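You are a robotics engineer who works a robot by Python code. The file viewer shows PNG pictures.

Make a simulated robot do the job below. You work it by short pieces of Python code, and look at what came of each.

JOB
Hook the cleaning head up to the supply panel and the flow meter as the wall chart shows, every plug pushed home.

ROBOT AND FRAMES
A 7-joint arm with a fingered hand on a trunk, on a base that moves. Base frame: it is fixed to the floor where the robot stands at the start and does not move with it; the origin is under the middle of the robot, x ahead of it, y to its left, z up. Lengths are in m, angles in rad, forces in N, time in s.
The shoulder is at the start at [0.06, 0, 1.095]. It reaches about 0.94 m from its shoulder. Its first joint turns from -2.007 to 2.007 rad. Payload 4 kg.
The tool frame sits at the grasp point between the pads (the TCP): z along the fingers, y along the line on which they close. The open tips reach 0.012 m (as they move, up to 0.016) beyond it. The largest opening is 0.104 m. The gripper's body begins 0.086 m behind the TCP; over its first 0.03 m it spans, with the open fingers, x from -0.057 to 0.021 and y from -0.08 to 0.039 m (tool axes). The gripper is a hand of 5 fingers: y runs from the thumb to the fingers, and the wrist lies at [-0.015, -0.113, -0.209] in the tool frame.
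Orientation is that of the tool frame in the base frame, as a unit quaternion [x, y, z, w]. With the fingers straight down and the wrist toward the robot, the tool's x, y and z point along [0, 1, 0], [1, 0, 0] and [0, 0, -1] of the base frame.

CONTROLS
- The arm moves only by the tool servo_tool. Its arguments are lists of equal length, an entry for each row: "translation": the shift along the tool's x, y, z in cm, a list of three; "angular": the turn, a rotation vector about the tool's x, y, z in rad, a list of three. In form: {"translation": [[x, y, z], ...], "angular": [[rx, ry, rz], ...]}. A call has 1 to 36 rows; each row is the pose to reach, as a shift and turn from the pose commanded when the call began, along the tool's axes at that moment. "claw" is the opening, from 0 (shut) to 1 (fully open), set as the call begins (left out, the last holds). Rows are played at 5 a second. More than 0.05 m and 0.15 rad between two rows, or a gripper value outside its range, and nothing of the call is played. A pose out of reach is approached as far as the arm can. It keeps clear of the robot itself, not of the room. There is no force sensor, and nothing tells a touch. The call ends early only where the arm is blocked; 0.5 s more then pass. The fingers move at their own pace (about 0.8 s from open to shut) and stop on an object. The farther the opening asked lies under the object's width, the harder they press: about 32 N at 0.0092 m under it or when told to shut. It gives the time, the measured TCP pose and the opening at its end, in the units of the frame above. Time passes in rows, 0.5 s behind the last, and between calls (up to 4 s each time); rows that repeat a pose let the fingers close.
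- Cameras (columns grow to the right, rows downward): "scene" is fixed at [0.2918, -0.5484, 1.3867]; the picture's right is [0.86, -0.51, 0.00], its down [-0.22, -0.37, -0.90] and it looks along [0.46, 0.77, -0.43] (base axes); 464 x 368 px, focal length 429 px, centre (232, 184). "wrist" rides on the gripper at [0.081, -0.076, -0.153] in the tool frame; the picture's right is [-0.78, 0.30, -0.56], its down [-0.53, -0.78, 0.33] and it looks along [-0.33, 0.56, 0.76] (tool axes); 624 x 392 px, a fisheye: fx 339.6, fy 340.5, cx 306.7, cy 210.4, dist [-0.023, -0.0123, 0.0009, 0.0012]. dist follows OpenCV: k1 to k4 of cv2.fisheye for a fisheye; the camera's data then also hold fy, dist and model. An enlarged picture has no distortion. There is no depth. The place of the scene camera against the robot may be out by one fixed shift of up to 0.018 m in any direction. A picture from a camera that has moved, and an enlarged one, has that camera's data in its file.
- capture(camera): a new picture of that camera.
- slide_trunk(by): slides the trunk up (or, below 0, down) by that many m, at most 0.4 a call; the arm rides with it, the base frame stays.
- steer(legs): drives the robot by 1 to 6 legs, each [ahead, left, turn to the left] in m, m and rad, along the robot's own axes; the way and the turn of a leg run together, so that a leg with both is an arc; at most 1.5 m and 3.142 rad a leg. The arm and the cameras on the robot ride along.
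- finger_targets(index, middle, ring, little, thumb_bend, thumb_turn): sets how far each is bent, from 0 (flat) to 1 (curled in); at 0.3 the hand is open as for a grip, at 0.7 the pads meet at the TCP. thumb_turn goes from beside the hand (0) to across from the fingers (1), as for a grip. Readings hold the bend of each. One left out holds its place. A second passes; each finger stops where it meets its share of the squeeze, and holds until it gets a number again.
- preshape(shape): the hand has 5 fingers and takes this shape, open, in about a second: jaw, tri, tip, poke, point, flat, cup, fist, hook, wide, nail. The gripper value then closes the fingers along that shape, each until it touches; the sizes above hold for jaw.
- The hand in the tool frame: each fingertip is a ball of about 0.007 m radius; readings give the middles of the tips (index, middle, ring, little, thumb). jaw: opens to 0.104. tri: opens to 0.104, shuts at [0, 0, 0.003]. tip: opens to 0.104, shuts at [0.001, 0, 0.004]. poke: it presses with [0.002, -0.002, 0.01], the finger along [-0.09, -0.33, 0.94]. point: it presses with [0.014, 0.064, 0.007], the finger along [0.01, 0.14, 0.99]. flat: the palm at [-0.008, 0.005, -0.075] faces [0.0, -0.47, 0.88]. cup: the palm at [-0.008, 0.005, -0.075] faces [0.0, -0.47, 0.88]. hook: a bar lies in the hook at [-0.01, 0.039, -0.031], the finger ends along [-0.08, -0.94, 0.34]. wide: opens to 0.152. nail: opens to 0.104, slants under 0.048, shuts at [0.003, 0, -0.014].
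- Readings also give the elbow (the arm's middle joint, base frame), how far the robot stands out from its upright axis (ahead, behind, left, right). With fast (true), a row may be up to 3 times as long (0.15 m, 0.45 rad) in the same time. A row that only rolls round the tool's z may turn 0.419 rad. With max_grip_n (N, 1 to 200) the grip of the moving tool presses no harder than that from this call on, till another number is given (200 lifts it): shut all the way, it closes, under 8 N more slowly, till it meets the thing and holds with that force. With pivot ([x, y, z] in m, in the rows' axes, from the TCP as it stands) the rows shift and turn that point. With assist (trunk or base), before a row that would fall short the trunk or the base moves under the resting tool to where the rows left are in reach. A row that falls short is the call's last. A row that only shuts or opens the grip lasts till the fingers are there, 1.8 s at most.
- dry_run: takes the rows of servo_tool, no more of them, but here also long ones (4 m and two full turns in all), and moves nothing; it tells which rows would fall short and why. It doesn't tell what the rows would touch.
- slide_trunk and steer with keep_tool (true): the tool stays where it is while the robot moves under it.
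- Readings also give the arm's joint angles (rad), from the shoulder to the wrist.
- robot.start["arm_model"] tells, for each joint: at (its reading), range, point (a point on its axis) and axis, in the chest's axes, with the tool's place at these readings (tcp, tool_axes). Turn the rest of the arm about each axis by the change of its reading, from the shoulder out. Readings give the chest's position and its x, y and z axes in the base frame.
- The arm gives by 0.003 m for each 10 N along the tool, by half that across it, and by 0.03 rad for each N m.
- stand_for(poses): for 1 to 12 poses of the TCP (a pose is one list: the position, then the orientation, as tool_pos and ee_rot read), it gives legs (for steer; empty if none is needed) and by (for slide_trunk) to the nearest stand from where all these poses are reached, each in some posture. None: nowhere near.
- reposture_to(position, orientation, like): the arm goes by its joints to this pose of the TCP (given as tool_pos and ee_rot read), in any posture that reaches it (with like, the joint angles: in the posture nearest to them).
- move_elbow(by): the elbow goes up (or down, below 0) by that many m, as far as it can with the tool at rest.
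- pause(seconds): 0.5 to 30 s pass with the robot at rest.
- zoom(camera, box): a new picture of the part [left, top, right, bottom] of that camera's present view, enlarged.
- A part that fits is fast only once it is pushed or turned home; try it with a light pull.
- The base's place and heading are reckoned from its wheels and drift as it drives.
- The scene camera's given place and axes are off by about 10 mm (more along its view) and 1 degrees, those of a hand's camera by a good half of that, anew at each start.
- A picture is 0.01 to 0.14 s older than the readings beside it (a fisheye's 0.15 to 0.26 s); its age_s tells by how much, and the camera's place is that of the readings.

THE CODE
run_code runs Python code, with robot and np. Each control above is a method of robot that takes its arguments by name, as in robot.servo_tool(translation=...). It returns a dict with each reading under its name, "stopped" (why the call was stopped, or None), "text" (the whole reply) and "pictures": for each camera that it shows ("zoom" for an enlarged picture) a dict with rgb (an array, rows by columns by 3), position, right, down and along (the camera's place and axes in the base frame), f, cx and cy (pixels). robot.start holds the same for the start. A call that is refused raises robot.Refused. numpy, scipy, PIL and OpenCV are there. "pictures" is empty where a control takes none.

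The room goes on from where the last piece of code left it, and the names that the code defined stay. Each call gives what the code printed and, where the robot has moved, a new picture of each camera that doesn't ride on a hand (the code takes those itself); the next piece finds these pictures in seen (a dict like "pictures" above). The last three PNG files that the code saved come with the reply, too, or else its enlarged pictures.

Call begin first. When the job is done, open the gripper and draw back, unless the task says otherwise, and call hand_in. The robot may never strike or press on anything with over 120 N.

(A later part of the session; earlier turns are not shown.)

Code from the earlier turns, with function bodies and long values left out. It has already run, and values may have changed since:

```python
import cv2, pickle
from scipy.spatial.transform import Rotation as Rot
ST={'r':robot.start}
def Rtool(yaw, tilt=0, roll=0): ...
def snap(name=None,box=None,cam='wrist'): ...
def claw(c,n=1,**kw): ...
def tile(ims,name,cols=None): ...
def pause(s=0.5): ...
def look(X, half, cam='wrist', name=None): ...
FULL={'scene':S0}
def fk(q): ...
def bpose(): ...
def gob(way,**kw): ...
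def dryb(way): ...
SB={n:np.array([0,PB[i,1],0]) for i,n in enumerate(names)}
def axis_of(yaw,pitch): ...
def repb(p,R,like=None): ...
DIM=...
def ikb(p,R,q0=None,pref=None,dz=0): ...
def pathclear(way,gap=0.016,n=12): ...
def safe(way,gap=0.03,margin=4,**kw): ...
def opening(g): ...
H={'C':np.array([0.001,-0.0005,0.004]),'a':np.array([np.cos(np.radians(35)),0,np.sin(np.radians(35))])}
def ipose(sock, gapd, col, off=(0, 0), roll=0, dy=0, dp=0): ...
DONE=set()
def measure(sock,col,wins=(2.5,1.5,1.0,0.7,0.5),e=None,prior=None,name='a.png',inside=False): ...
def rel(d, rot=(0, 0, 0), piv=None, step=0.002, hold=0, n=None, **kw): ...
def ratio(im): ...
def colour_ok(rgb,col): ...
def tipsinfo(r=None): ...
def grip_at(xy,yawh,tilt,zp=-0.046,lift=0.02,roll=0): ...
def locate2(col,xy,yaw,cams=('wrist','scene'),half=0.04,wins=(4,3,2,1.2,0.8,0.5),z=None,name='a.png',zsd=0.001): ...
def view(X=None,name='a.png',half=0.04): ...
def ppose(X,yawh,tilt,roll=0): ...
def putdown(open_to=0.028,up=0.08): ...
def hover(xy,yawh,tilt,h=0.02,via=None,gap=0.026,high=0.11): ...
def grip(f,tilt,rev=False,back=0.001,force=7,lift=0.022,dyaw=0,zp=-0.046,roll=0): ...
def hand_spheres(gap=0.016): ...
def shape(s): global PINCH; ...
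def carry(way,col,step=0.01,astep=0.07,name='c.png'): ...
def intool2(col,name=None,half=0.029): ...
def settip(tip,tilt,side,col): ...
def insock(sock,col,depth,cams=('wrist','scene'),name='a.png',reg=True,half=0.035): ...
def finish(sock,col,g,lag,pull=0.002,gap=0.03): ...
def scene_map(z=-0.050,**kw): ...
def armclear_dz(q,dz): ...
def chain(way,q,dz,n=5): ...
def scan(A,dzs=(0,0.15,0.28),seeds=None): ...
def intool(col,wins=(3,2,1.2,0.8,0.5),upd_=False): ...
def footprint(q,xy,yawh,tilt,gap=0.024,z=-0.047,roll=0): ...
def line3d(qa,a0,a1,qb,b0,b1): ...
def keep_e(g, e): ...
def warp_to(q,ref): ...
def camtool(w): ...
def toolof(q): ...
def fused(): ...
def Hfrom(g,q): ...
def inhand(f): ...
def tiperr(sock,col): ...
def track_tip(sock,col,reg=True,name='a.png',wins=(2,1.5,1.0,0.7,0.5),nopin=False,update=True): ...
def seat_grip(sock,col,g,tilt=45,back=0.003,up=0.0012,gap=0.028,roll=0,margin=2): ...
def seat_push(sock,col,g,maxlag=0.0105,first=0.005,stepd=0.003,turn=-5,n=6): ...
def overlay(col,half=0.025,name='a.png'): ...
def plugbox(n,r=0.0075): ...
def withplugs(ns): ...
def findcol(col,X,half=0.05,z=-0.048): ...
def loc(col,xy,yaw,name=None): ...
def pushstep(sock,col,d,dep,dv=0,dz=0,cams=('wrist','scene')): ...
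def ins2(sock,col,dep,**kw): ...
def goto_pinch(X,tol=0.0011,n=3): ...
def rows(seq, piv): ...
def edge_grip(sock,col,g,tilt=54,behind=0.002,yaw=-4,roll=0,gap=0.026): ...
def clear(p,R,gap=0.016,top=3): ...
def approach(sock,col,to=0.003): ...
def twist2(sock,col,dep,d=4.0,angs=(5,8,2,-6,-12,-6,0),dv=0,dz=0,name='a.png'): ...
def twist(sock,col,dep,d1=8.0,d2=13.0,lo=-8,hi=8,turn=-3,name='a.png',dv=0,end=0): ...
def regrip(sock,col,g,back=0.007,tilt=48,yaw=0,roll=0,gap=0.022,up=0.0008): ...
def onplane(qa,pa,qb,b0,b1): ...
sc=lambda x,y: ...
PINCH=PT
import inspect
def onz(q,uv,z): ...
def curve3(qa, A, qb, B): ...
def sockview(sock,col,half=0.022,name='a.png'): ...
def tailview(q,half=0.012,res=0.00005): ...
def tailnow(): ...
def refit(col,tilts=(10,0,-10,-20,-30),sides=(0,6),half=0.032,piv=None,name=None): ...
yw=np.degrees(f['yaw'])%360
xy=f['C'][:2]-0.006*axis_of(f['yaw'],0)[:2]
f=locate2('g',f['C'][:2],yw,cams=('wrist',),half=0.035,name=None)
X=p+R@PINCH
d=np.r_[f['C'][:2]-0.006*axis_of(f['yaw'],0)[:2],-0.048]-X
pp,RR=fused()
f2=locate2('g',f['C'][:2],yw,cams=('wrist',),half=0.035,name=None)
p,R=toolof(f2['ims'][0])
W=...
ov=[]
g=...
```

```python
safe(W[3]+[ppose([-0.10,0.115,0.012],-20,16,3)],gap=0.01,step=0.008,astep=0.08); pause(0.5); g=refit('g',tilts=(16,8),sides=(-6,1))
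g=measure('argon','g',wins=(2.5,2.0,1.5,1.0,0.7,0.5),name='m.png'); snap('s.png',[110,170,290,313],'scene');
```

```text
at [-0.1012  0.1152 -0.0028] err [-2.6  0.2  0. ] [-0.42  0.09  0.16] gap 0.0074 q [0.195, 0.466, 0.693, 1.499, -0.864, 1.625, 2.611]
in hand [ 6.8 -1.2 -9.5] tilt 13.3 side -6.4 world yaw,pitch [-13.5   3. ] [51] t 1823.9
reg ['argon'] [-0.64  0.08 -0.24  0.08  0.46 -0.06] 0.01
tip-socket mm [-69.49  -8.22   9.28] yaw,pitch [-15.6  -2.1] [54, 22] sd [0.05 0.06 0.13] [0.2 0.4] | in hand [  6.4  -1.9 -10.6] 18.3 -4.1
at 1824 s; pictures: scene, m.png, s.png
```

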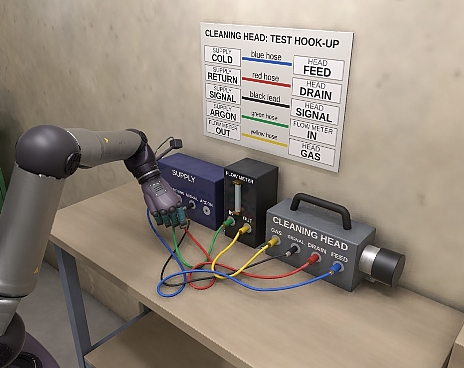

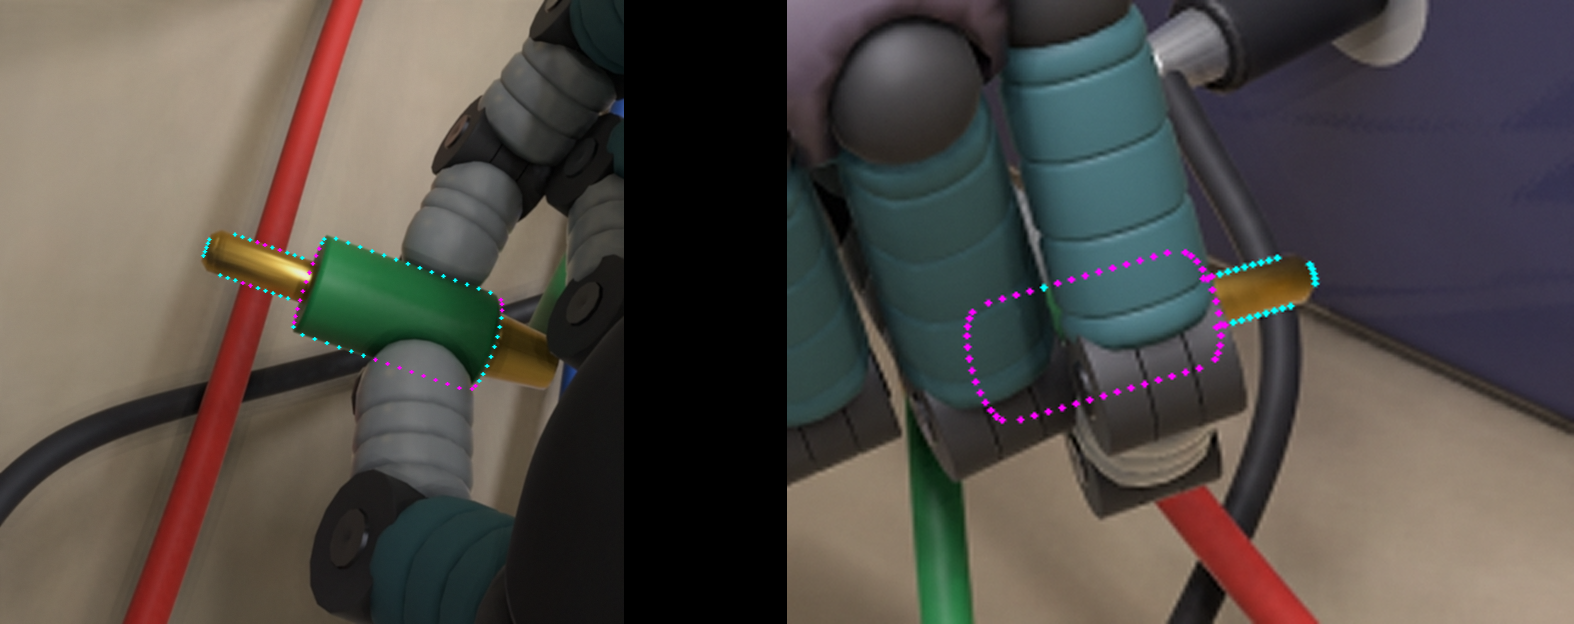

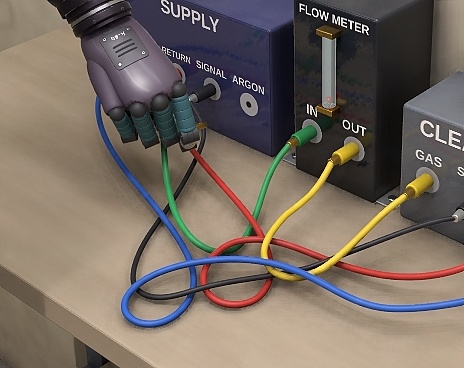

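```python
Hfrom(g,g['ims'][0]); H0={k:v.copy() for k,v in H.items()}
safe([ipose('argon',0.04,'g',off=(0,0.006),roll=6,dy=-4),ipose('argon',0.015,'g',roll=7)],gap=0.008,step=0.007,astep=0.06); pause(0.6)
tt=track_tip('argon','g',update=False); snap('w.png'); snap('s.png',[110,170,290,313],'scene');
```

```text
H [  7.1  -1.8 -10.6] 18.3 -4.1
at [-0.0443  0.1148 -0.0098] err [ 2.  -0.3  2.6] [ 0.26 -0.17  0.06] gap 0.0074 q [0.262, 0.496, 0.703, 1.477, -0.927, 1.384, 2.381]
reg ['argon'] [-0.29  0.77 -0.24  0.51  0.21  0.03] 0.01
tip-socket [-12.8  -0.6   2.3] shift in hand [-0.  -0.1  0. ] yaw,pitch [0.3 0.2] [58] gap 0.0074 tips [  2.4  10.4 -12.9   3.2 -13.6 -15.3]
at 1827 s; pictures: scene, a.png, w.png, s.png
```

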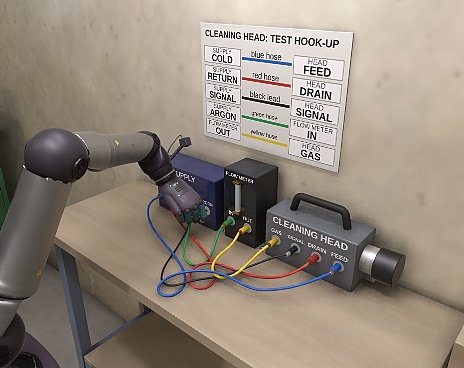

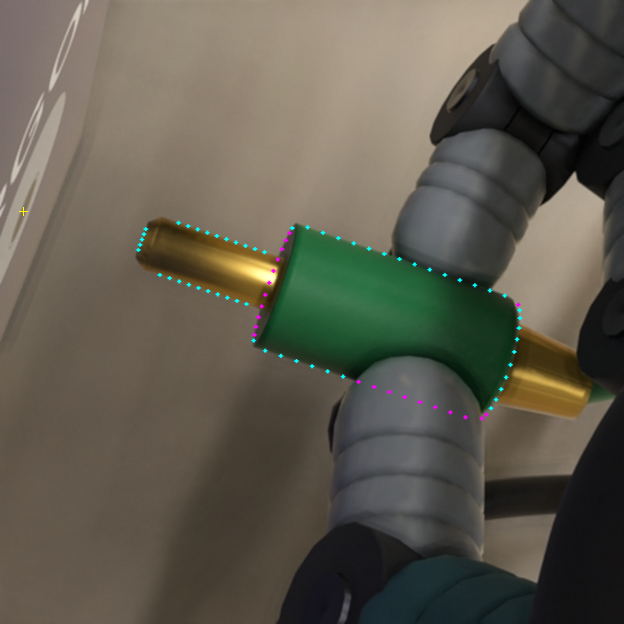

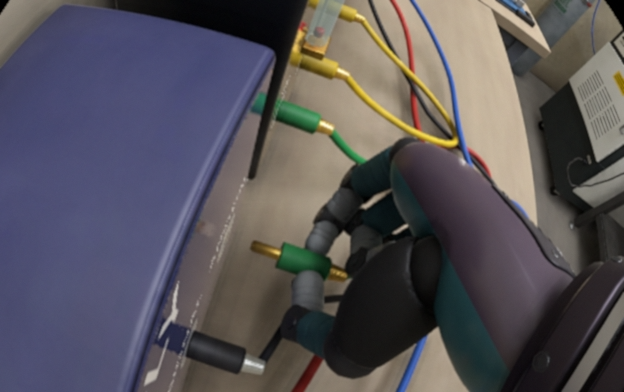

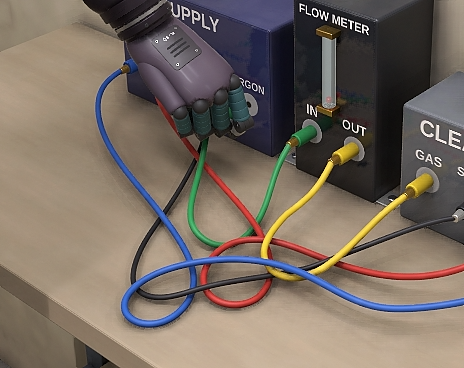

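```python
t=approach('argon','g')
rel([0.004-t[0],-t[1]*0.4,-t[2]*0.4],step=0.001); pause(0.6); t=tiperr('argon','g'); overlay('g',half=0.03); print(tipsinfo())
```

```text
tip by readings [-12.7  -1.2   2.5] yaw,pitch [0.  0.2]
moved [10.6  1.2 -3.5] asked [ 8.7  0.9 -1.8] rot [0. 0. 0.] gap 0.0074 [  2.4  10.4 -12.9   3.2 -13.6 -15.3]
  tip by readings [-2.9 -0.4 -1.7] yaw,pitch [0.1 0.1]
moved [-2.1 -0.5  0.9] asked [0.7 0.3 1.2] rot [0. 0. 0.] gap 0.0074 [  2.4  10.4 -12.9   3.2 -13.6 -15.3]
  tip by readings [-4.1 -0.4  0.2] yaw,pitch [0.1 0.2]
moved [ 7.4 -0.5  0.1] asked [ 8.1  0.1 -0.1] rot [ 0.1 -0.1 -0.2] gap 0.0073 [  2.4  10.4 -12.9   2.  -12.9 -14.8]
  tip by readings [ 3.5 -0.7 -1.6] yaw,pitch [0.  0.3]
tip px [168.4969 251.3053] px/mm 9.659686821619113
gap 0.0073 tips [  2.4  10.4 -12.9   2.  -12.9 -14.8]
at 1833 s; pictures: scene, a.png
```

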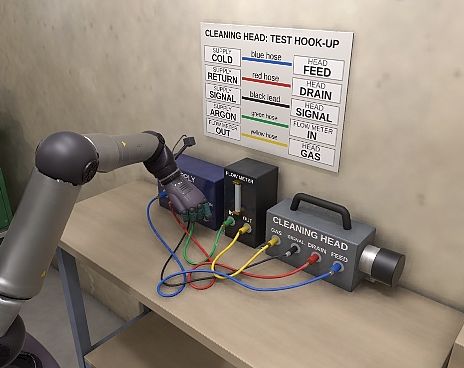

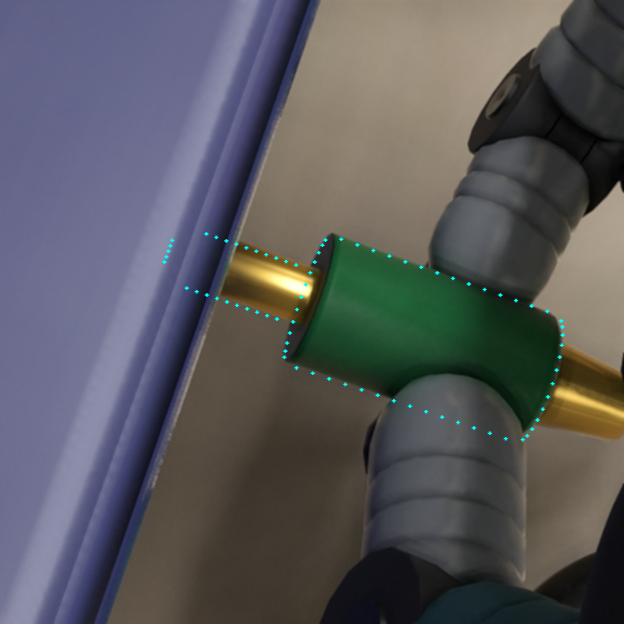

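```python
p,R=bpose(); piv=p+R@H['C']
rows([([1,0.3,0.5],[0,0,0]),([2,0.5,0.9],[1,0,0]),([3,0.5,0.9],[2,0,0]),([4,0.5,0.9],[3,0,0]),([5,0.5,0.9],[4,0,0]),([5.5,0.5,0.9],[5,0,0])],piv); pause(0.6)
t=tiperr('argon','g'); overlay('g',half=0.03); print(tipsinfo(),clear(*fused(),0.021,3))
```

```text
moved [ 7.1  1.6 -1.1] gap 0.0071 tips [  4.9   9.8 -12.7   2.  -12.9 -14.8]
  tip by readings [ 9.4 -0.3  0.1] yaw,pitch [-0.4  0.2]
tip px [191.4448 244.5271] px/mm 9.902422271292055
gap 0.0071 tips [  4.9   9.8 -12.7   2.  -12.9 -14.8] [(9.3, 'p_ssig', 'thumb'), (14.8, 'supply', 'thumb'), (18.4, 'supply', 'index')]
at 1835 s; pictures: scene, a.png
```

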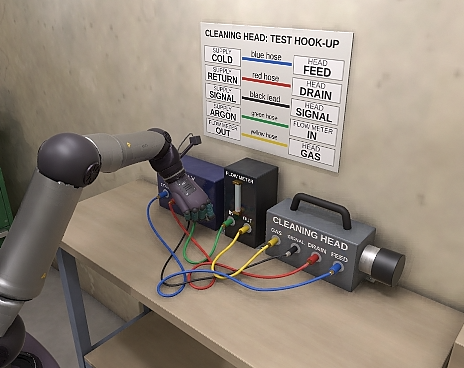

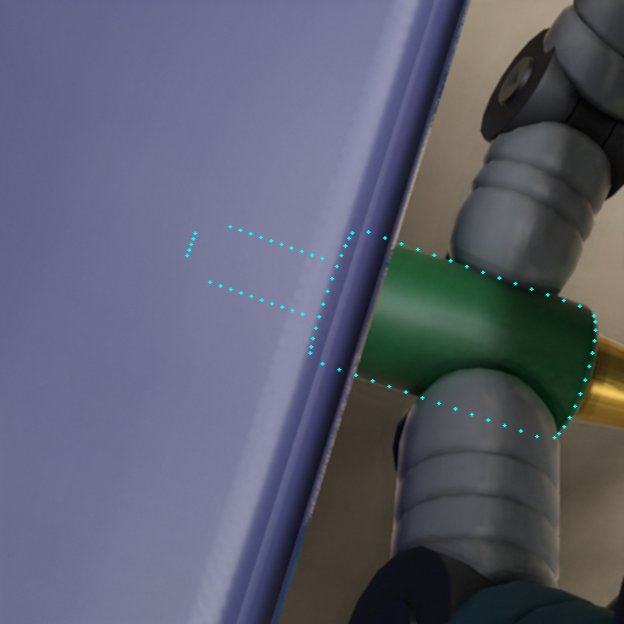

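```python
claw(opening(0.021),4,max_grip_n=200); rel([-0.008,0,0.04],step=0.006)
v=SB['argon'][1]
safe([ppose([-0.10,v-0.01,0.10],8,25)],gap=0.021,step=0.015); shape('tip'); claw(opening(0.027),3,max_grip_n=200); pause(0.5)
g=insock('argon','g',0.008)
X=SB['argon']+[-0.025,0,0]
for Q in (np.array(ST['r']['joint angles']),np.array([-0.7,0.4,-0.5,1.8,-1.0,1.0,2.6]),np.array([-1.0,0.6,-1.0,1.8,-0.8,0.9,2.6]),np.array([-1.2,0.9,-1.3,1.8,-0.5,0.9,2.4])):
    print('seed',Q)
    for tilt,yaw,roll in ((47,0,0),(47,-3,-12),(47,-3,5),(50,-7,-12)):
        R=Rot.from_rotvec([np.radians(roll),0,0]).as_matrix()@Rtool(yaw,tilt); r=ikb(X-R@PINCH,R,Q,Q); print('  ',tilt,yaw,roll,np.round(r[0],2),round(r[1],4),clear(X-R@PINCH,R,0.027,2))
```

```text
moved [-7.1  0.7 39.7] asked [-8.  0. 40.] rot [0. 0. 0.] gap 0.0212 [  2.4  17.9 -14.6   1.5 -18.7 -15. ]
at [-0.0984  0.1027  0.0861] err [-2.  -2.6  0.5] [0.52 0.19 0.02] gap 0.0212 q [0.45, 0.129, 0.798, 1.662, -0.857, 1.234, 2.14]
no socket seen
argon depth 8.99 of 14.7 off [-0.3 -0.9] yaw,pitch [1.  1.6] [46, 46]
seed [ 0.45   0.129  0.798  1.662 -0.857  1.236  2.14 ]
   47 0 0 [ 0.23  0.4   0.69  1.8  -1.42  1.14  3.  ] 0.0002 [(17.5, 'p_ssig', 'thumb'), (17.6, 'supply', 'index')]
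   47 -3 -12 [ 0.1   0.49  0.64  1.77 -1.55  1.37  3.  ] 0.0072 [(12.0, 'p_ssig', 'thumb'), (18.3, 'supply', 'thumb')]
   47 -3 5 [ 0.23  0.39  0.68  1.77 -1.33  1.12  3.  ] 0.0016 [(18.1, 'p_ssig', 'thumb'), (18.3, 'supply', 'thumb')]
   50 -7 -12 [ 0.07  0.52  0.63  1.76 -1.58  1.44  3.  ] 0.0369 [(10.3, 'p_ssig', 'thumb'), (16.8, 'supply', 'thumb')]
seed [-0.7  0.4 -0.5  1.8 -1.   1.   2.6]
   47 0 0 [-0.74  0.36 -0.5   1.8  -1.07  0.8   2.86] 0.0001 [(17.5, 'p_ssig', 'thumb'), (17.6, 'supply', 'index')]
   47 -3 -12 [-0.81  0.46 -0.52  1.77 -1.17  0.97  2.93] 0.0001 [(12.0, 'p_ssig', 'thumb'), (18.3, 'supply', 'thumb')]
   47 -3 5 [-0.72  0.36 -0.49  1.77 -0.96  0.81  2.84] 0.0 [(18.1, 'p_ssig', 'thumb'), (18.3, 'supply', 'thumb')]
   50 -7 -12 [-0.89  0.52 -0.61  1.76 -1.15  0.98  3.  ] 0.0065 [(10.3, 'p_ssig', 'thumb'), (16.8, 'supply', 'thumb')]
seed [-1.   0.6 -1.   1.8 -0.8  0.9  2.6]
   47 0 0 [-1.08  0.49 -0.96  1.8  -0.79  0.66  2.7 ] 0.0 [(17.5, 'p_ssig', 'thumb'), (17.6, 'supply', 'index')]
   47 -3 -12 [-1.15  0.63 -1.    1.77 -0.87  0.76  2.77] 0.0 [(12.0, 'p_ssig', 'thumb'), (18.3, 'supply', 'thumb')]
   47 -3 5 [-1.04  0.47 -0.92  1.77 -0.7   0.69  2.67] 0.0 [(18.1, 'p_ssig', 'thumb'), (18.3, 'supply', 'thumb')]
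   50 -7 -12 [-1.17  0.69 -1.03  1.76 -0.86  0.79  2.86] 0.0001 [(10.3, 'p_ssig', 'thumb'), (16.8, 'supply', 'thumb')]
seed [-1.2  0.9 -1.3  1.8 -0.5  0.9  2.4]
   47 0 0 [-1.24  0.65 -1.24  1.8  -0.42  0.55  2.42] 0.0 [(17.5, 'p_ssig', 'thumb'), (17.6, 'supply', 'index')]
   47 -3 -12 [-1.28  0.84 -1.29  1.77 -0.47  0.62  2.49] 0.0 [(12.0, 'p_ssig', 'thumb'), (18.3, 'supply', 'thumb')]
   47 -3 5 [-1.2   0.62 -1.2   1.77 -0.36  0.6   2.42] 0.0 [(18.1, 'p_ssig', 'thumb'), (18.3, 'supply', 'thumb')]
   50 -7 -12 [-1.3   0.9  -1.31  1.76 -0.45  0.65  2.58] 0.0 [(10.3, 'p_ssig', 'thumb'), (16.8, 'supply', 'thumb')]
at 1843 s; pictures: scene, a.png
```

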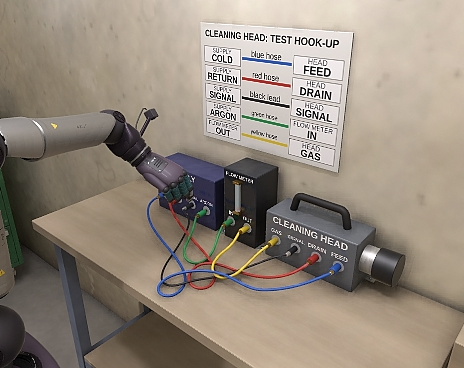

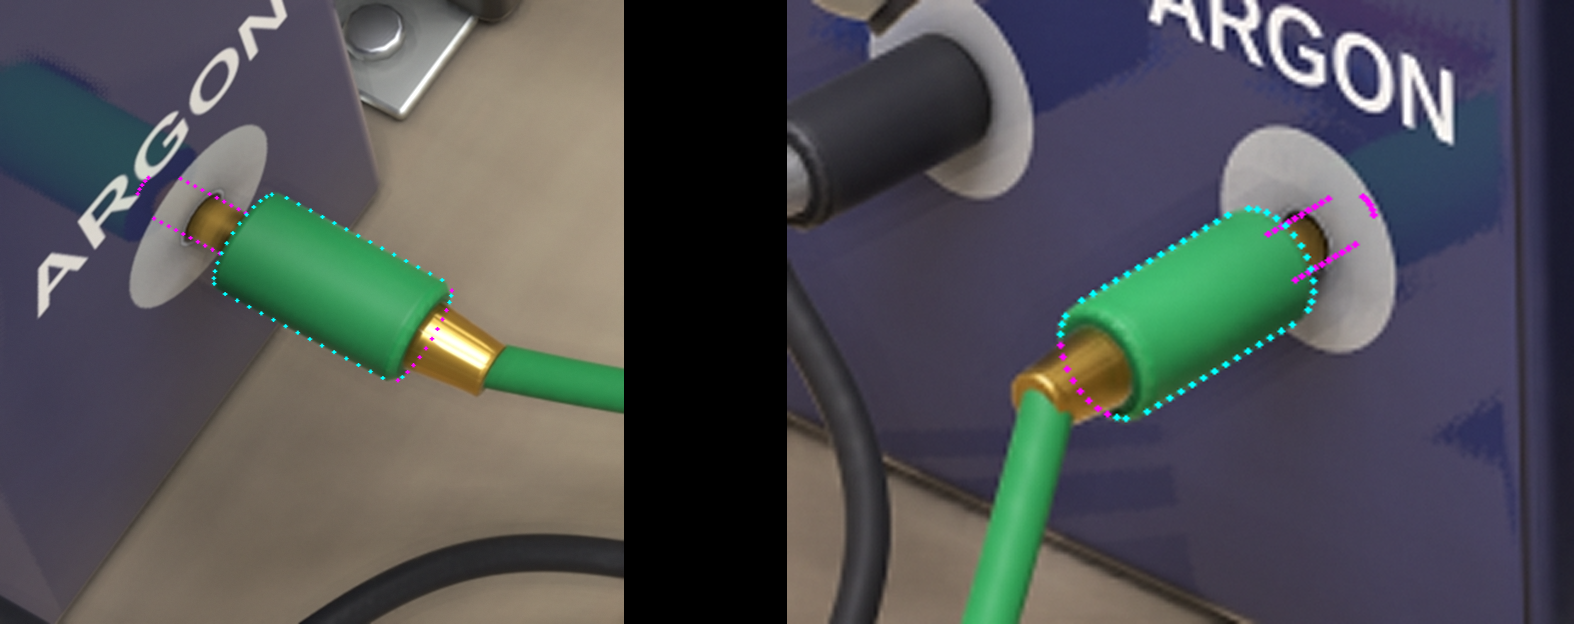

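```python
B=ppose([-0.12,0.11,0.10],3,30); safe([B],gap=0.027,step=0.015)
Q=np.array([-1.05,0.2,-1.0,1.75,-0.7,1.0,2.1]); q1=ikb(*B,Q,Q); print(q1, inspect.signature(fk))
qa=np.array(ST['r']['joint angles']); 
for s in np.linspace(0,1,6):
    o=fk(qa+(q1[0]-qa)*s); print(np.round(o[0],3))
print(clear(*B,0.027))
```

```text
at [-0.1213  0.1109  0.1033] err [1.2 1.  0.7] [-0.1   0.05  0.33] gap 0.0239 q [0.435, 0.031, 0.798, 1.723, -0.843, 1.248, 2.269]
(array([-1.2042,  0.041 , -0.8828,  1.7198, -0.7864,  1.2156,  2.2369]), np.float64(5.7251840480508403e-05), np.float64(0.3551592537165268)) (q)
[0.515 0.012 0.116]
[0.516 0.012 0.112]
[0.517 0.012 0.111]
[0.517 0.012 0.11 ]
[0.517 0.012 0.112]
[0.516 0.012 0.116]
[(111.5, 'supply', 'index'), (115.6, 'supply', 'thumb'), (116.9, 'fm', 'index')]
at 1844 s; pictures: scene
```

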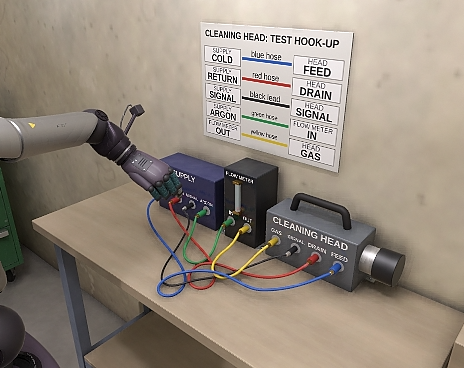

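```python
repb(*B,like=q1[0]); print(ST['r']['joint angles'])
g['C'][1:]=SB['argon'][1:]+(g['C']-SB['argon'])[1:]*0.5
seat_grip('argon','g',g,back=0.007,up=0.0003,gap=0.027,tilt=48)
PS={'lag':0}
g=twist('argon','g',0.011,lo=-12,hi=4,d1=8,d2=12,turn=-3,dv=0.5)
```

```text
repost None [0.6518, 0.3173, 0.9344] [-1.171, 0.031, -0.848, 1.721, -0.792, 1.22, 2.232]
[-1.171, 0.031, -0.848, 1.721, -0.792, 1.22, 2.232]
moved [ 2.4 -0.6 -9.8] asked [  2.1  -0.8 -11.1] rot [0. 0. 0.] gap 0.0241 [ -0.4  20.1   3.6  -0.2 -20.8   2.9]
pinch-plug [-7.6  0.1 -0.2] q [-1.035, 0.45, -0.885, 1.824, -0.897, 0.672, 2.793]
closed gap 0.0052 tips [  0.7  11.    5.   -0.2 -10.    1.5]
moved [ 7.   0.7 -3.2] gap 0.0064 tips [ 0.7  8.6  4.3 -3.2 -6.1 -0.3]
no socket seen
argon depth 11.45 of 14.7 off [-1.5  0.9] yaw,pitch [ 1.5 -1.3] [32]
lag 1.8 pinch [-15.8   0.3  -7.7] gap 0.0056 tips [ 2.5  5.5  2.3 -4.1 -1.2 -0.8] [-1.005, 0.515, -0.866, 1.765, -0.829, 0.716, 2.787]
at 1859 s; pictures: scene, a.png
```

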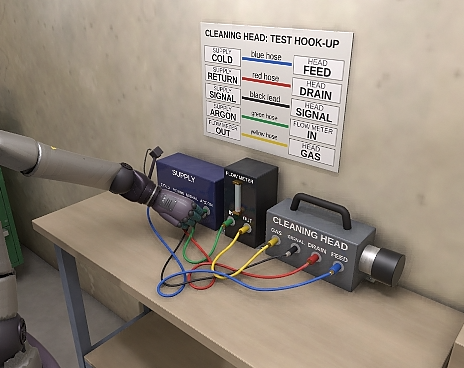

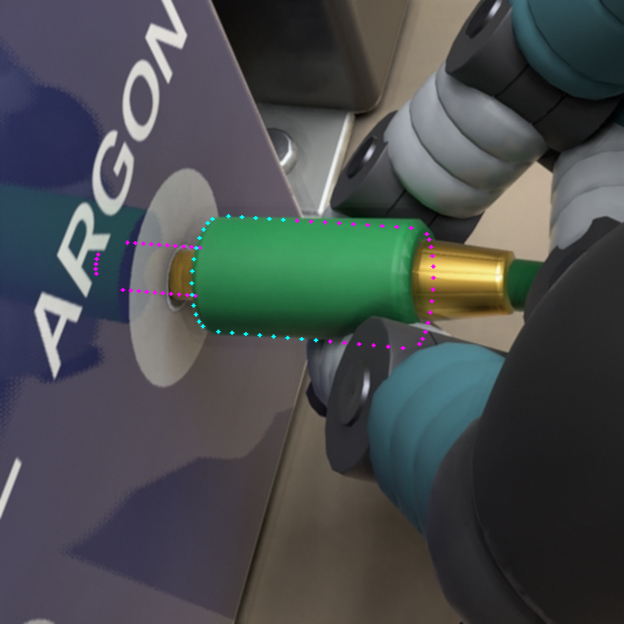

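```python
claw(opening(0.024),4); PS['lag']=0.0005
rel([-0.003,0,0.003],step=0.002); pause(0.5)
g=insock('argon','g',0.011,cams=('wrist',),name=None)
regrip('argon','g',g,tilt=50,yaw=-3,up=0.0008)
pp,RR=fused(); print('pinch',(pp+RR@PINCH-SB['argon'])*1000); FULL['wrist']=snap(); look(SB['argon']+[-0.018,0,0],0.035,'wrist','a.png');
```

```text
moved [-4.  -1.2  3.1] asked [-3.  0.  3.] rot [0. 0. 0.] gap 0.0244 [  0.2  19.9   3.7  -0.3 -20.3   2.9]
no socket seen
argon depth 9.69 of 14.7 off [-1.   0.3] yaw,pitch [ 0.6 -0.5] [44]
moved [0. 0. 0.] asked [0. 0. 0.] rot [0. 0. 0.] gap 0.0244 [  0.2  19.9   3.7  -0.3 -20.3   2.9]
moved [-5.3 -1.8  1.2] asked [-7.5 -1.1 -0.8] rot [ 0.1 -1.5  0.2] gap 0.0231 [ -0.5  18.3   3.9  -0.3 -20.3   2.9]
moved [-1.6  1.3 -2.9] asked [-1.5  0.6 -1.1] rot [ 0.  -0.1 -0.1] gap 0.0231 [ -0.5  18.3   3.9  -0.3 -20.3   2.9]
moved [0. 0. 0.] asked [ 0.1 -0.   0.7] rot [0. 0. 0.] gap 0.0231 [ -0.5  18.3   3.9  -0.3 -20.3   2.9]
moved [-0.8 -0.5  1.6] asked [ 0.  -0.1  0.7] rot [0. 0. 0.] gap 0.0231 [ -0.5  18.3   3.9  -0.3 -20.3   2.9]
pinch err [0.5 0.7 1.1] [-1.058, 0.48, -0.906, 1.805, -0.878, 0.705, 2.838]
4mm gap 0.0094 tips [  2.5  10.8   3.8   0.5 -11.1   1.8]
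closed gap 0.0082 tips [ 0.4 11.6  4.1 -1.1 -9.7  2.2] [0.67, 1.0, 1.0, 1.0, 0.66, 1.0]
pinch [-24.37     0.3428   1.7516]
at 1872 s; pictures: scene, a.png
```

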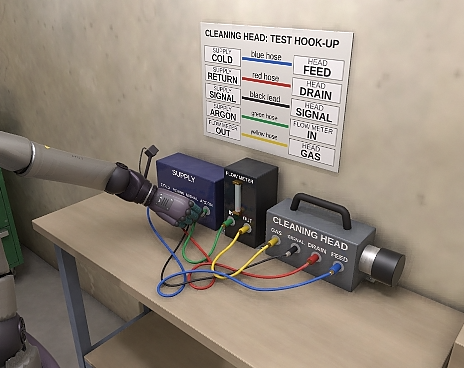

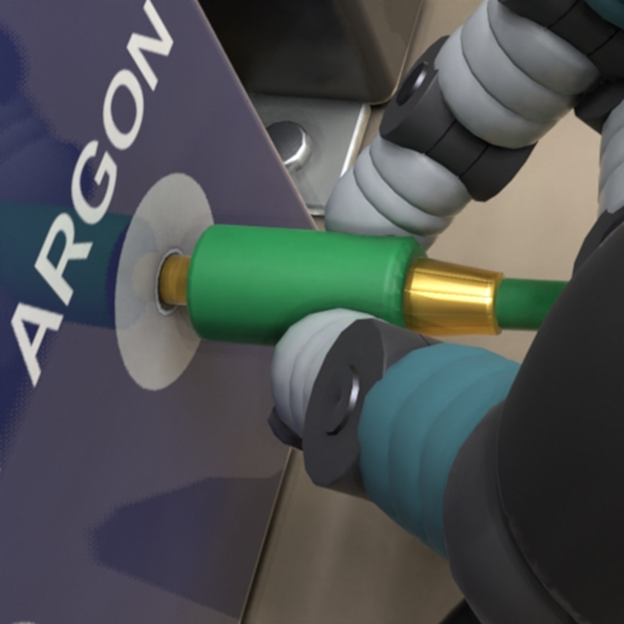

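```python
g=twist('argon','g',0.012,lo=-12,hi=4,d1=8,d2=12,turn=-3,dv=0.5)
```

```text
moved [5.8 1.1 1.6] gap 0.0080 tips [ 0.4 11.6  4.1 -2.8 -9.9  1.8]
no socket seen
argon depth 10.46 of 14.7 off [-1.7  0.9] yaw,pitch [ 1.1 -0.8] [31]
lag 8.1 pinch [-20.5  -1.    2.1] gap 0.0081 tips [ 0.4 11.6  4.1 -2.8 -9.9  1.8] [-1.014, 0.51, -0.859, 1.749, -0.838, 0.778, 2.836]
at 1874 s; pictures: scene, a.png
```

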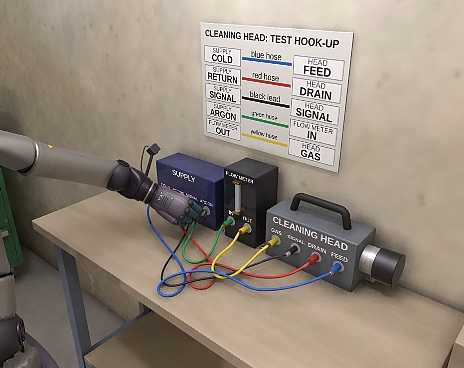

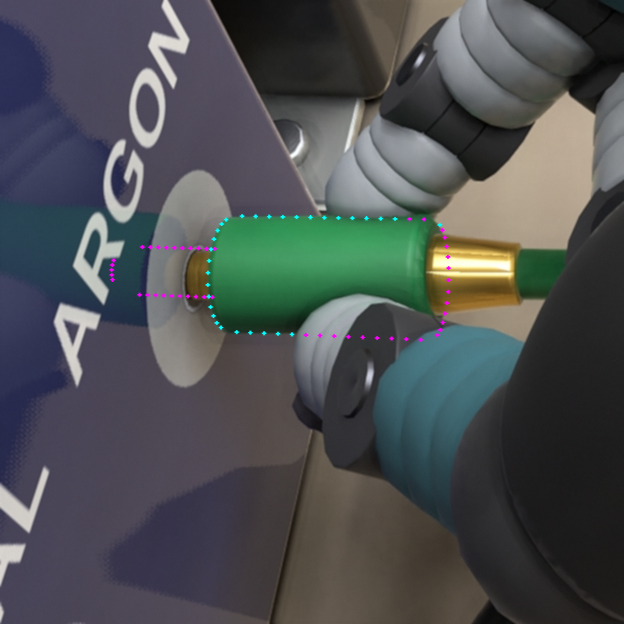

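```python
g=twist2('argon','g',0.013,d=4.5,angs=(4,7,1,-6,-12,-6,0),dv=1.0,dz=-0.7)
```

```text
moved [ 2.9 -0.2  1.4] gap 0.0086 tips [ 0.5 11.9  4.3 -6.  -8.3  0.8]
no socket seen
argon depth 11.47 of 14.7 off [-0.9  0.5] yaw,pitch [ 0.8 -0.1] [32]
lag 9.1 pinch [-17.    0.5   3.8] gap 0.0086 tips [ 0.5 11.9  4.3 -7.  -8.9  0.8]
at 1877 s; pictures: scene, a.png
```

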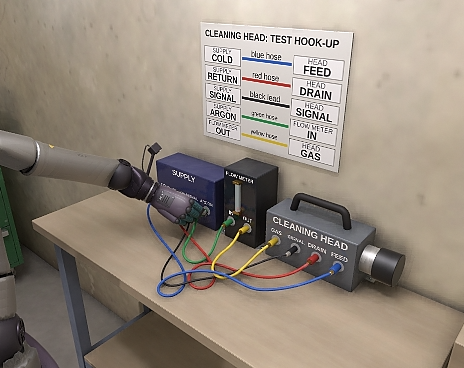

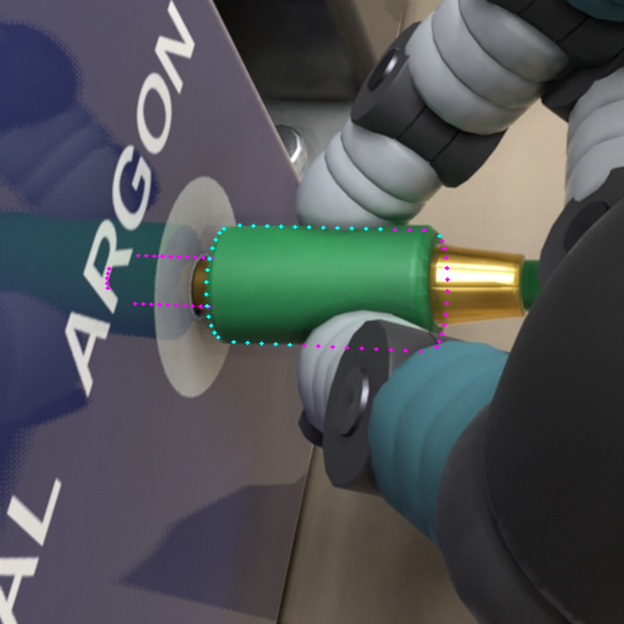

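```python
regrip('argon','g',g,tilt=50,yaw=-4,up=0.0002)
g=twist('argon','g',0.013,lo=-12,hi=4,d1=8,d2=12,turn=-3,dv=0.5)
```

```text
moved [-0.4  1.1 -1.5] asked [-8.6  0.   0. ] rot [-0.1 -0.3  0. ] gap 0.008 [ 0.5 11.9  4.3 -4.8 -8.9  0.5]
moved [-5.1 -3.2 -1.4] asked [-5.4 -2.  -0.9] rot [-0.2  0.3  2.5] gap 0.0217 [ -0.5  18.1   4.    0.3 -19.3   2.7]
moved [1.  1.5 0.1] asked [ 0.6  1.  -0. ] rot [ 0.  0. -0.] gap 0.0217 [ -0.5  18.1   4.    0.3 -19.3   2.7]
moved [-1.7 -1.2  0.6] asked [-1.  -0.3 -0.1] rot [-0.1 -0.   0.1] gap 0.0217 [ -0.5  18.1   4.    0.3 -19.3   2.7]
moved [ 0.6  1.  -1.8] asked [0.8 0.1 0.1] rot [0. 0. 0.] gap 0.0217 [ -0.5  18.1   4.    0.3 -19.3   2.7]
pinch err [-0.6 -0.8 -1.3] [-1.044, 0.492, -0.887, 1.794, -0.874, 0.721, 2.845]
4mm gap 0.0073 tips [  0.9  10.7   3.5  -0.1 -11.8   3.4]
closed gap 0.0059 tips [  0.9  10.7   3.5  -0.2 -11.4   1.5] [0.67, 1.0, 1.0, 1.0, 0.66, 1.0]
moved [ 6.7  0.2 -0.1] gap 0.0066 tips [ 0.9 10.7  3.5 -2.8 -9.1  1.1]
no socket seen
argon depth 16.23 of 14.7 off [-1.2  0.7] yaw,pitch [ 1.6 -1.6] [36]
lag 4.1 pinch [-15.4  -0.5  -2.4] gap 0.0066 tips [ 0.9 10.7  3.5 -2.8 -9.1  1.1] [-1.016, 0.543, -0.873, 1.735, -0.812, 0.771, 2.834]
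at 1890 s; pictures: scene, a.png
```

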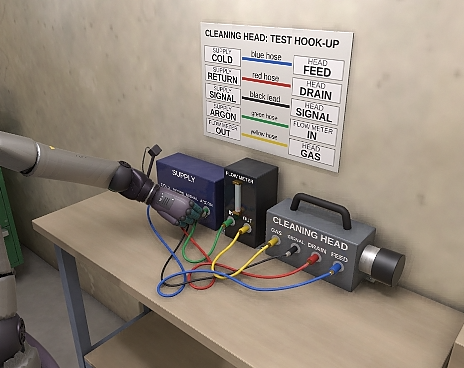

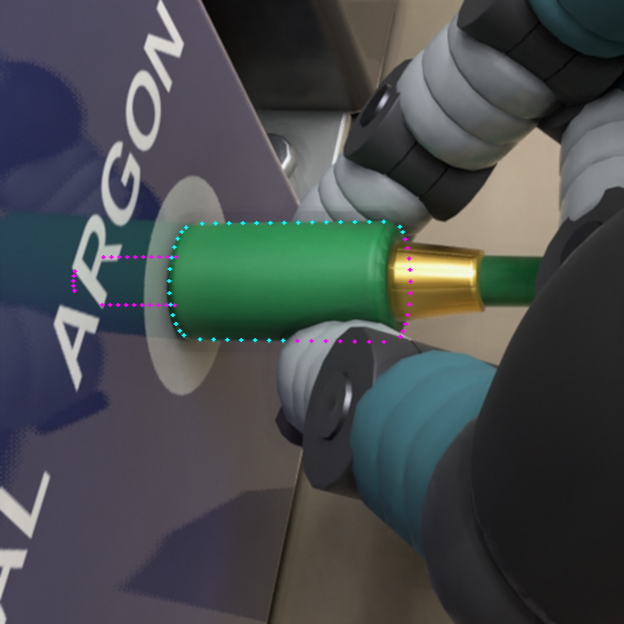

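```python
g=finish('argon','g',g,PS['lag'],gap=0.026); withplugs(DONE)
safe([ppose([-0.11,0.13,0.12],5,32)],gap=0.026,step=0.015); pause(0.6)
gw=[insock(s,c,DIM[c][3]+0.0003,cams=('wrist',),name=None) for s,c in (('argon','g'),('ssig','k'),('ret','r'),('cold','b'),('in','g'))]
tile([cv2.resize(x['ims'][0]['rgb'],(390,390),interpolation=cv2.INTER_AREA) for x in gw],'b.png',5)
safe([ppose([-0.12,0.20,0.24],25,22)],gap=0.026,step=0.02); pause(0.6)
ALL=[('cold','b'),('ret','r'),('ssig','k'),('argon','g'),('in','g'),('out','y'),('gas','y'),('hsig','k'),('drain','r'),('feed','b')]
gs=[insock(s,c,DIM[c][3]+0.0003,cams=('scene',),name=None,half=0.028) for s,c in ALL]
tile([cv2.resize(x['ov'][0],(390,310),interpolation=cv2.INTER_AREA) for x in gs],'a.png',5)
```

```text
moved [-0.6  1.1 -0.7] asked [-6.1  0.   0. ] rot [-0.   0.   0.4] gap 0.0066 [ 0.9 10.7  3.5 -1.5 -9.   1. ]
no socket seen
argon depth 15.66 of 14.7 off [-1.3  0.7] yaw,pitch [ 1.2 -1.6] [36]
moved [-12.3   0.1  40.1] asked [-12.   0.  40.] rot [0. 0. 0.] gap 0.0281 [ -1.   19.9   3.9  -0.1 -20.9   3. ]
at [-0.1118  0.1302  0.1224] err [ 0.7  0.5 -0.1] [0.22 0.32 0.22] gap 0.0281 q [-1.175, 0.045, -0.824, 1.663, -0.782, 1.223, 2.218]
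no socket seen
argon depth 16.22 of 14.7 off [-1.   0.2] yaw,pitch [ 0.9 -1.2] [46]
no socket seen
ssig depth 15.26 of 13.7 off [-0.5  0.1] yaw,pitch [0.1 0.6] [47]
no socket seen
ret depth 19.17 of 17.7 off [-0.7 -0.3] yaw,pitch [ 0.5 -0.6] [47]
no socket seen
cold depth 18.97 of 17.7 off [-0.8 -0.3] yaw,pitch [ 1.1 -0.2] [31]
no socket seen
in depth 16.22 of 14.7 off [-0.5  0.3] yaw,pitch [-0.  -0.4] [46]
at [-0.1225  0.1996  0.2425] err [-0.6  0.5 -0.4] [-0.19 -0.16 -0.17] gap 0.0281 q [-1.143, 0.096, -0.75, 1.225, -0.578, 1.466, 1.62]
cold depth 18.24 of 17.7 off [-0.1 -0.2] yaw,pitch [0.9 0.2] [42]
ret depth 18.24 of 17.7 off [-0.  -0.1] yaw,pitch [ 0.9 -0.3] [47]
ssig depth 14.17 of 13.7 off [0. 0.] yaw,pitch [ 0.4 -0.3] [44]
argon depth 15.49 of 14.7 off [0.1 0.2] yaw,pitch [ 0.5 -0.9] [46]
in depth 15.05 of 14.7 off [0.  0.1] yaw,pitch [0.  0.1] [46]
out depth 15.34 of 14.7 off [0.2 0.3] yaw,pitch [-0.4 -0.6] [47]
gas depth 15.07 of 14.7 off [-0.   0.1] yaw,pitch [-0.1  0.3] [47]
hsig depth 14.30 of 13.7 off [0.1 0. ] yaw,pitch [ 0.1 -0.3] [43]
drain depth 17.91 of 17.7 off [0.2 0.2] yaw,pitch [-0.5 -0.2] [47]
feed depth 18.12 of 17.7 off [0.5 0.3] yaw,pitch [-0.6 -1.2] [47]
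at 1900 s; pictures: scene, b.png, a.png
```

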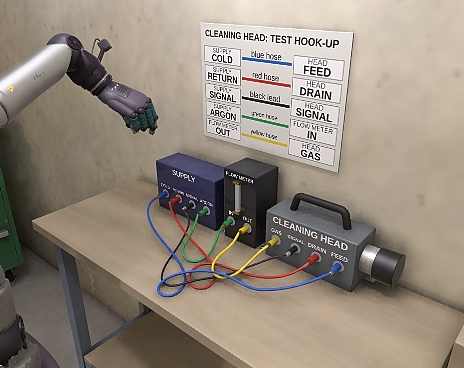

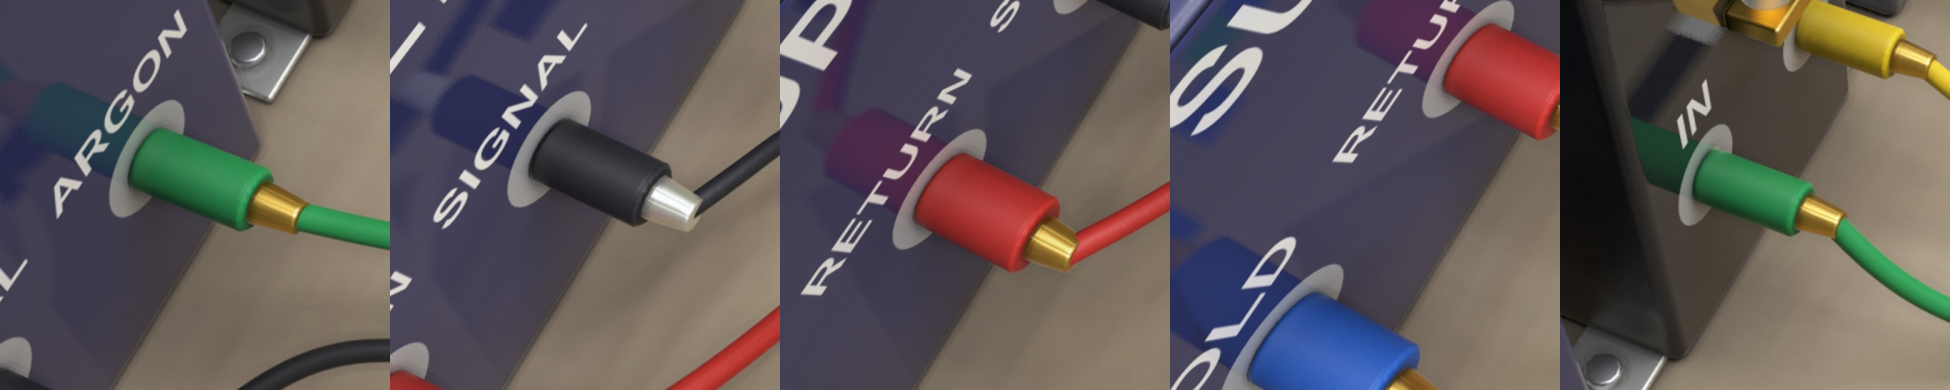

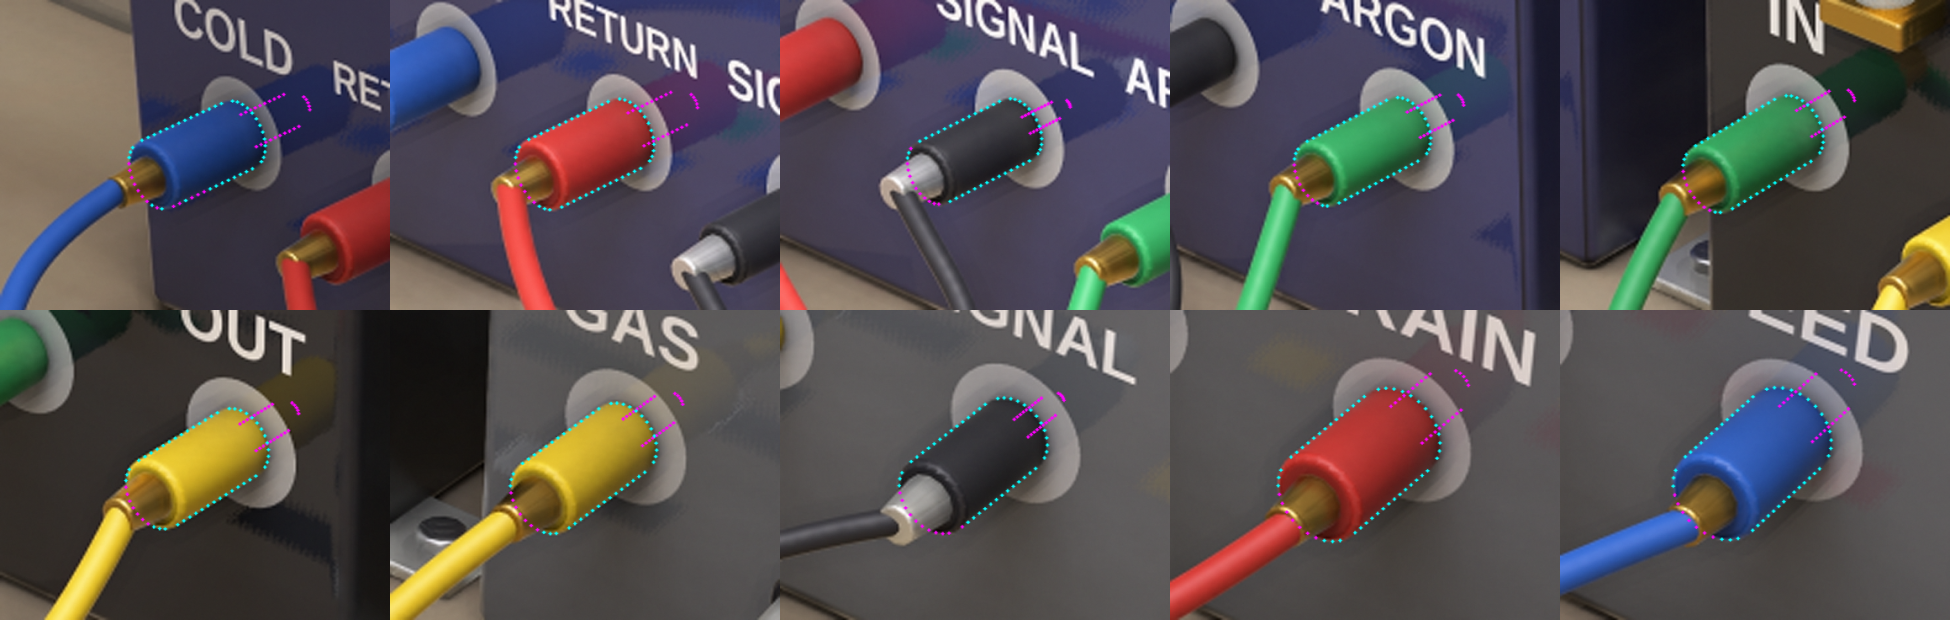

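```python
for X in ([-0.19,0.27,0.27],[-0.17,0.27,0.27],[-0.15,0.26,0.28]):
    w=[ppose(X,25,15)]; d=dryb(w); print(X,d[:60])
    if d.startswith('every'): safe(w,gap=0.03,step=0.02); break
claw(1.0,5,max_grip_n=200); pause(8)
gs=[insock(s,c,DIM[c][3]+0.0003,cams=('scene',),name=None,half=0.028) for s,c in ALL]
a=snap(None,[190,15,365,178],'scene'); b=snap(None,[135,140,375,330],'scene')
tile([cv2.resize(x['rgb'],None,fx=1.8,fy=1.8,interpolation=cv2.INTER_CUBIC) for x in (a,b)],'a.png'); print(ST['r']['finger_gap'],bpose()[0],clear(*bpose(),0.1))
```

```text
[-0.19, 0.27, 0.27] every row is in reach
at [-0.1905  0.2708  0.2734] err [1.  1.5 0.2] [-0.16  0.06 -0.45] gap 0.0281 q [-1.248, 0.168, -0.661, 1.025, -0.599, 1.808, 1.627]
cold depth 18.31 of 17.7 off [-0.1 -0.2] yaw,pitch [ 1.3 -0.1] [42]
ret depth 18.25 of 17.7 off [-0.  -0.1] yaw,pitch [ 0.9 -0.3] [47]
ssig depth 14.22 of 13.7 off [0. 0.] yaw,pitch [ 0.5 -0.4] [44]
argon depth 15.50 of 14.7 off [0.1 0.2] yaw,pitch [ 0.4 -0.9] [46]
in depth 15.06 of 14.7 off [0.  0.1] yaw,pitch [0.1 0. ] [46]
out depth 15.34 of 14.7 off [0.2 0.3] yaw,pitch [-0.3 -0.6] [47]
gas depth 15.07 of 14.7 off [-0.   0.1] yaw,pitch [-0.1  0.3] [47]
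hsig depth 14.34 of 13.7 off [0.1 0. ] yaw,pitch [ 0.2 -0.6] [45]
drain depth 17.91 of 17.7 off [0.2 0.2] yaw,pitch [-0.5 -0.3] [47]
feed depth 18.11 of 17.7 off [0.5 0.3] yaw,pitch [-0.5 -1.2] [47]
0.0936 [-0.1914  0.2705  0.273 ] [(232.4, 'supply', 'index'), (258.1, 'fm', 'index'), (268.7, 'supply', 'mid')]
at 1923 s; pictures: scene, a.png
```

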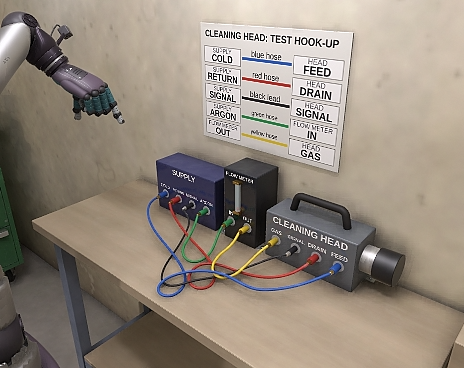

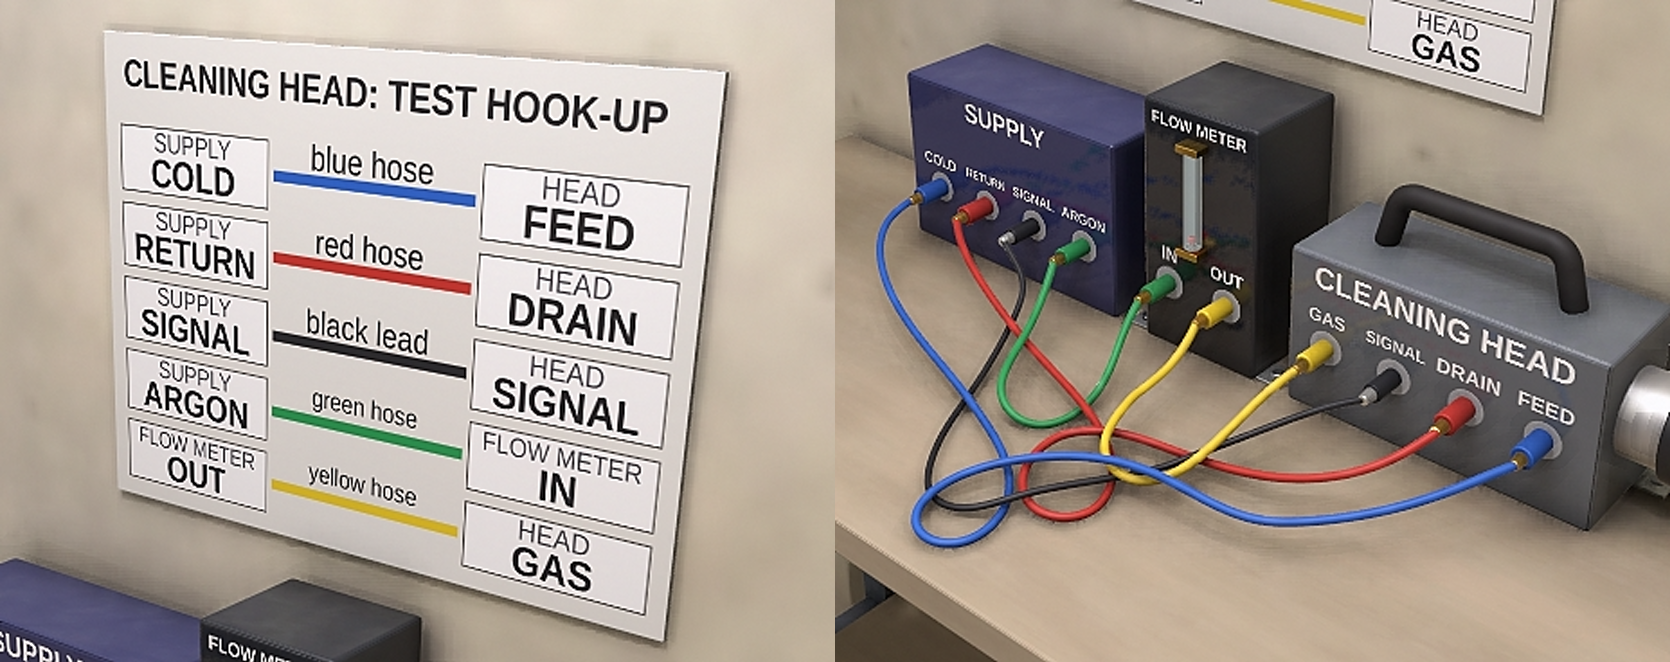

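Request:
hand_in()

```text
Handed in.
```

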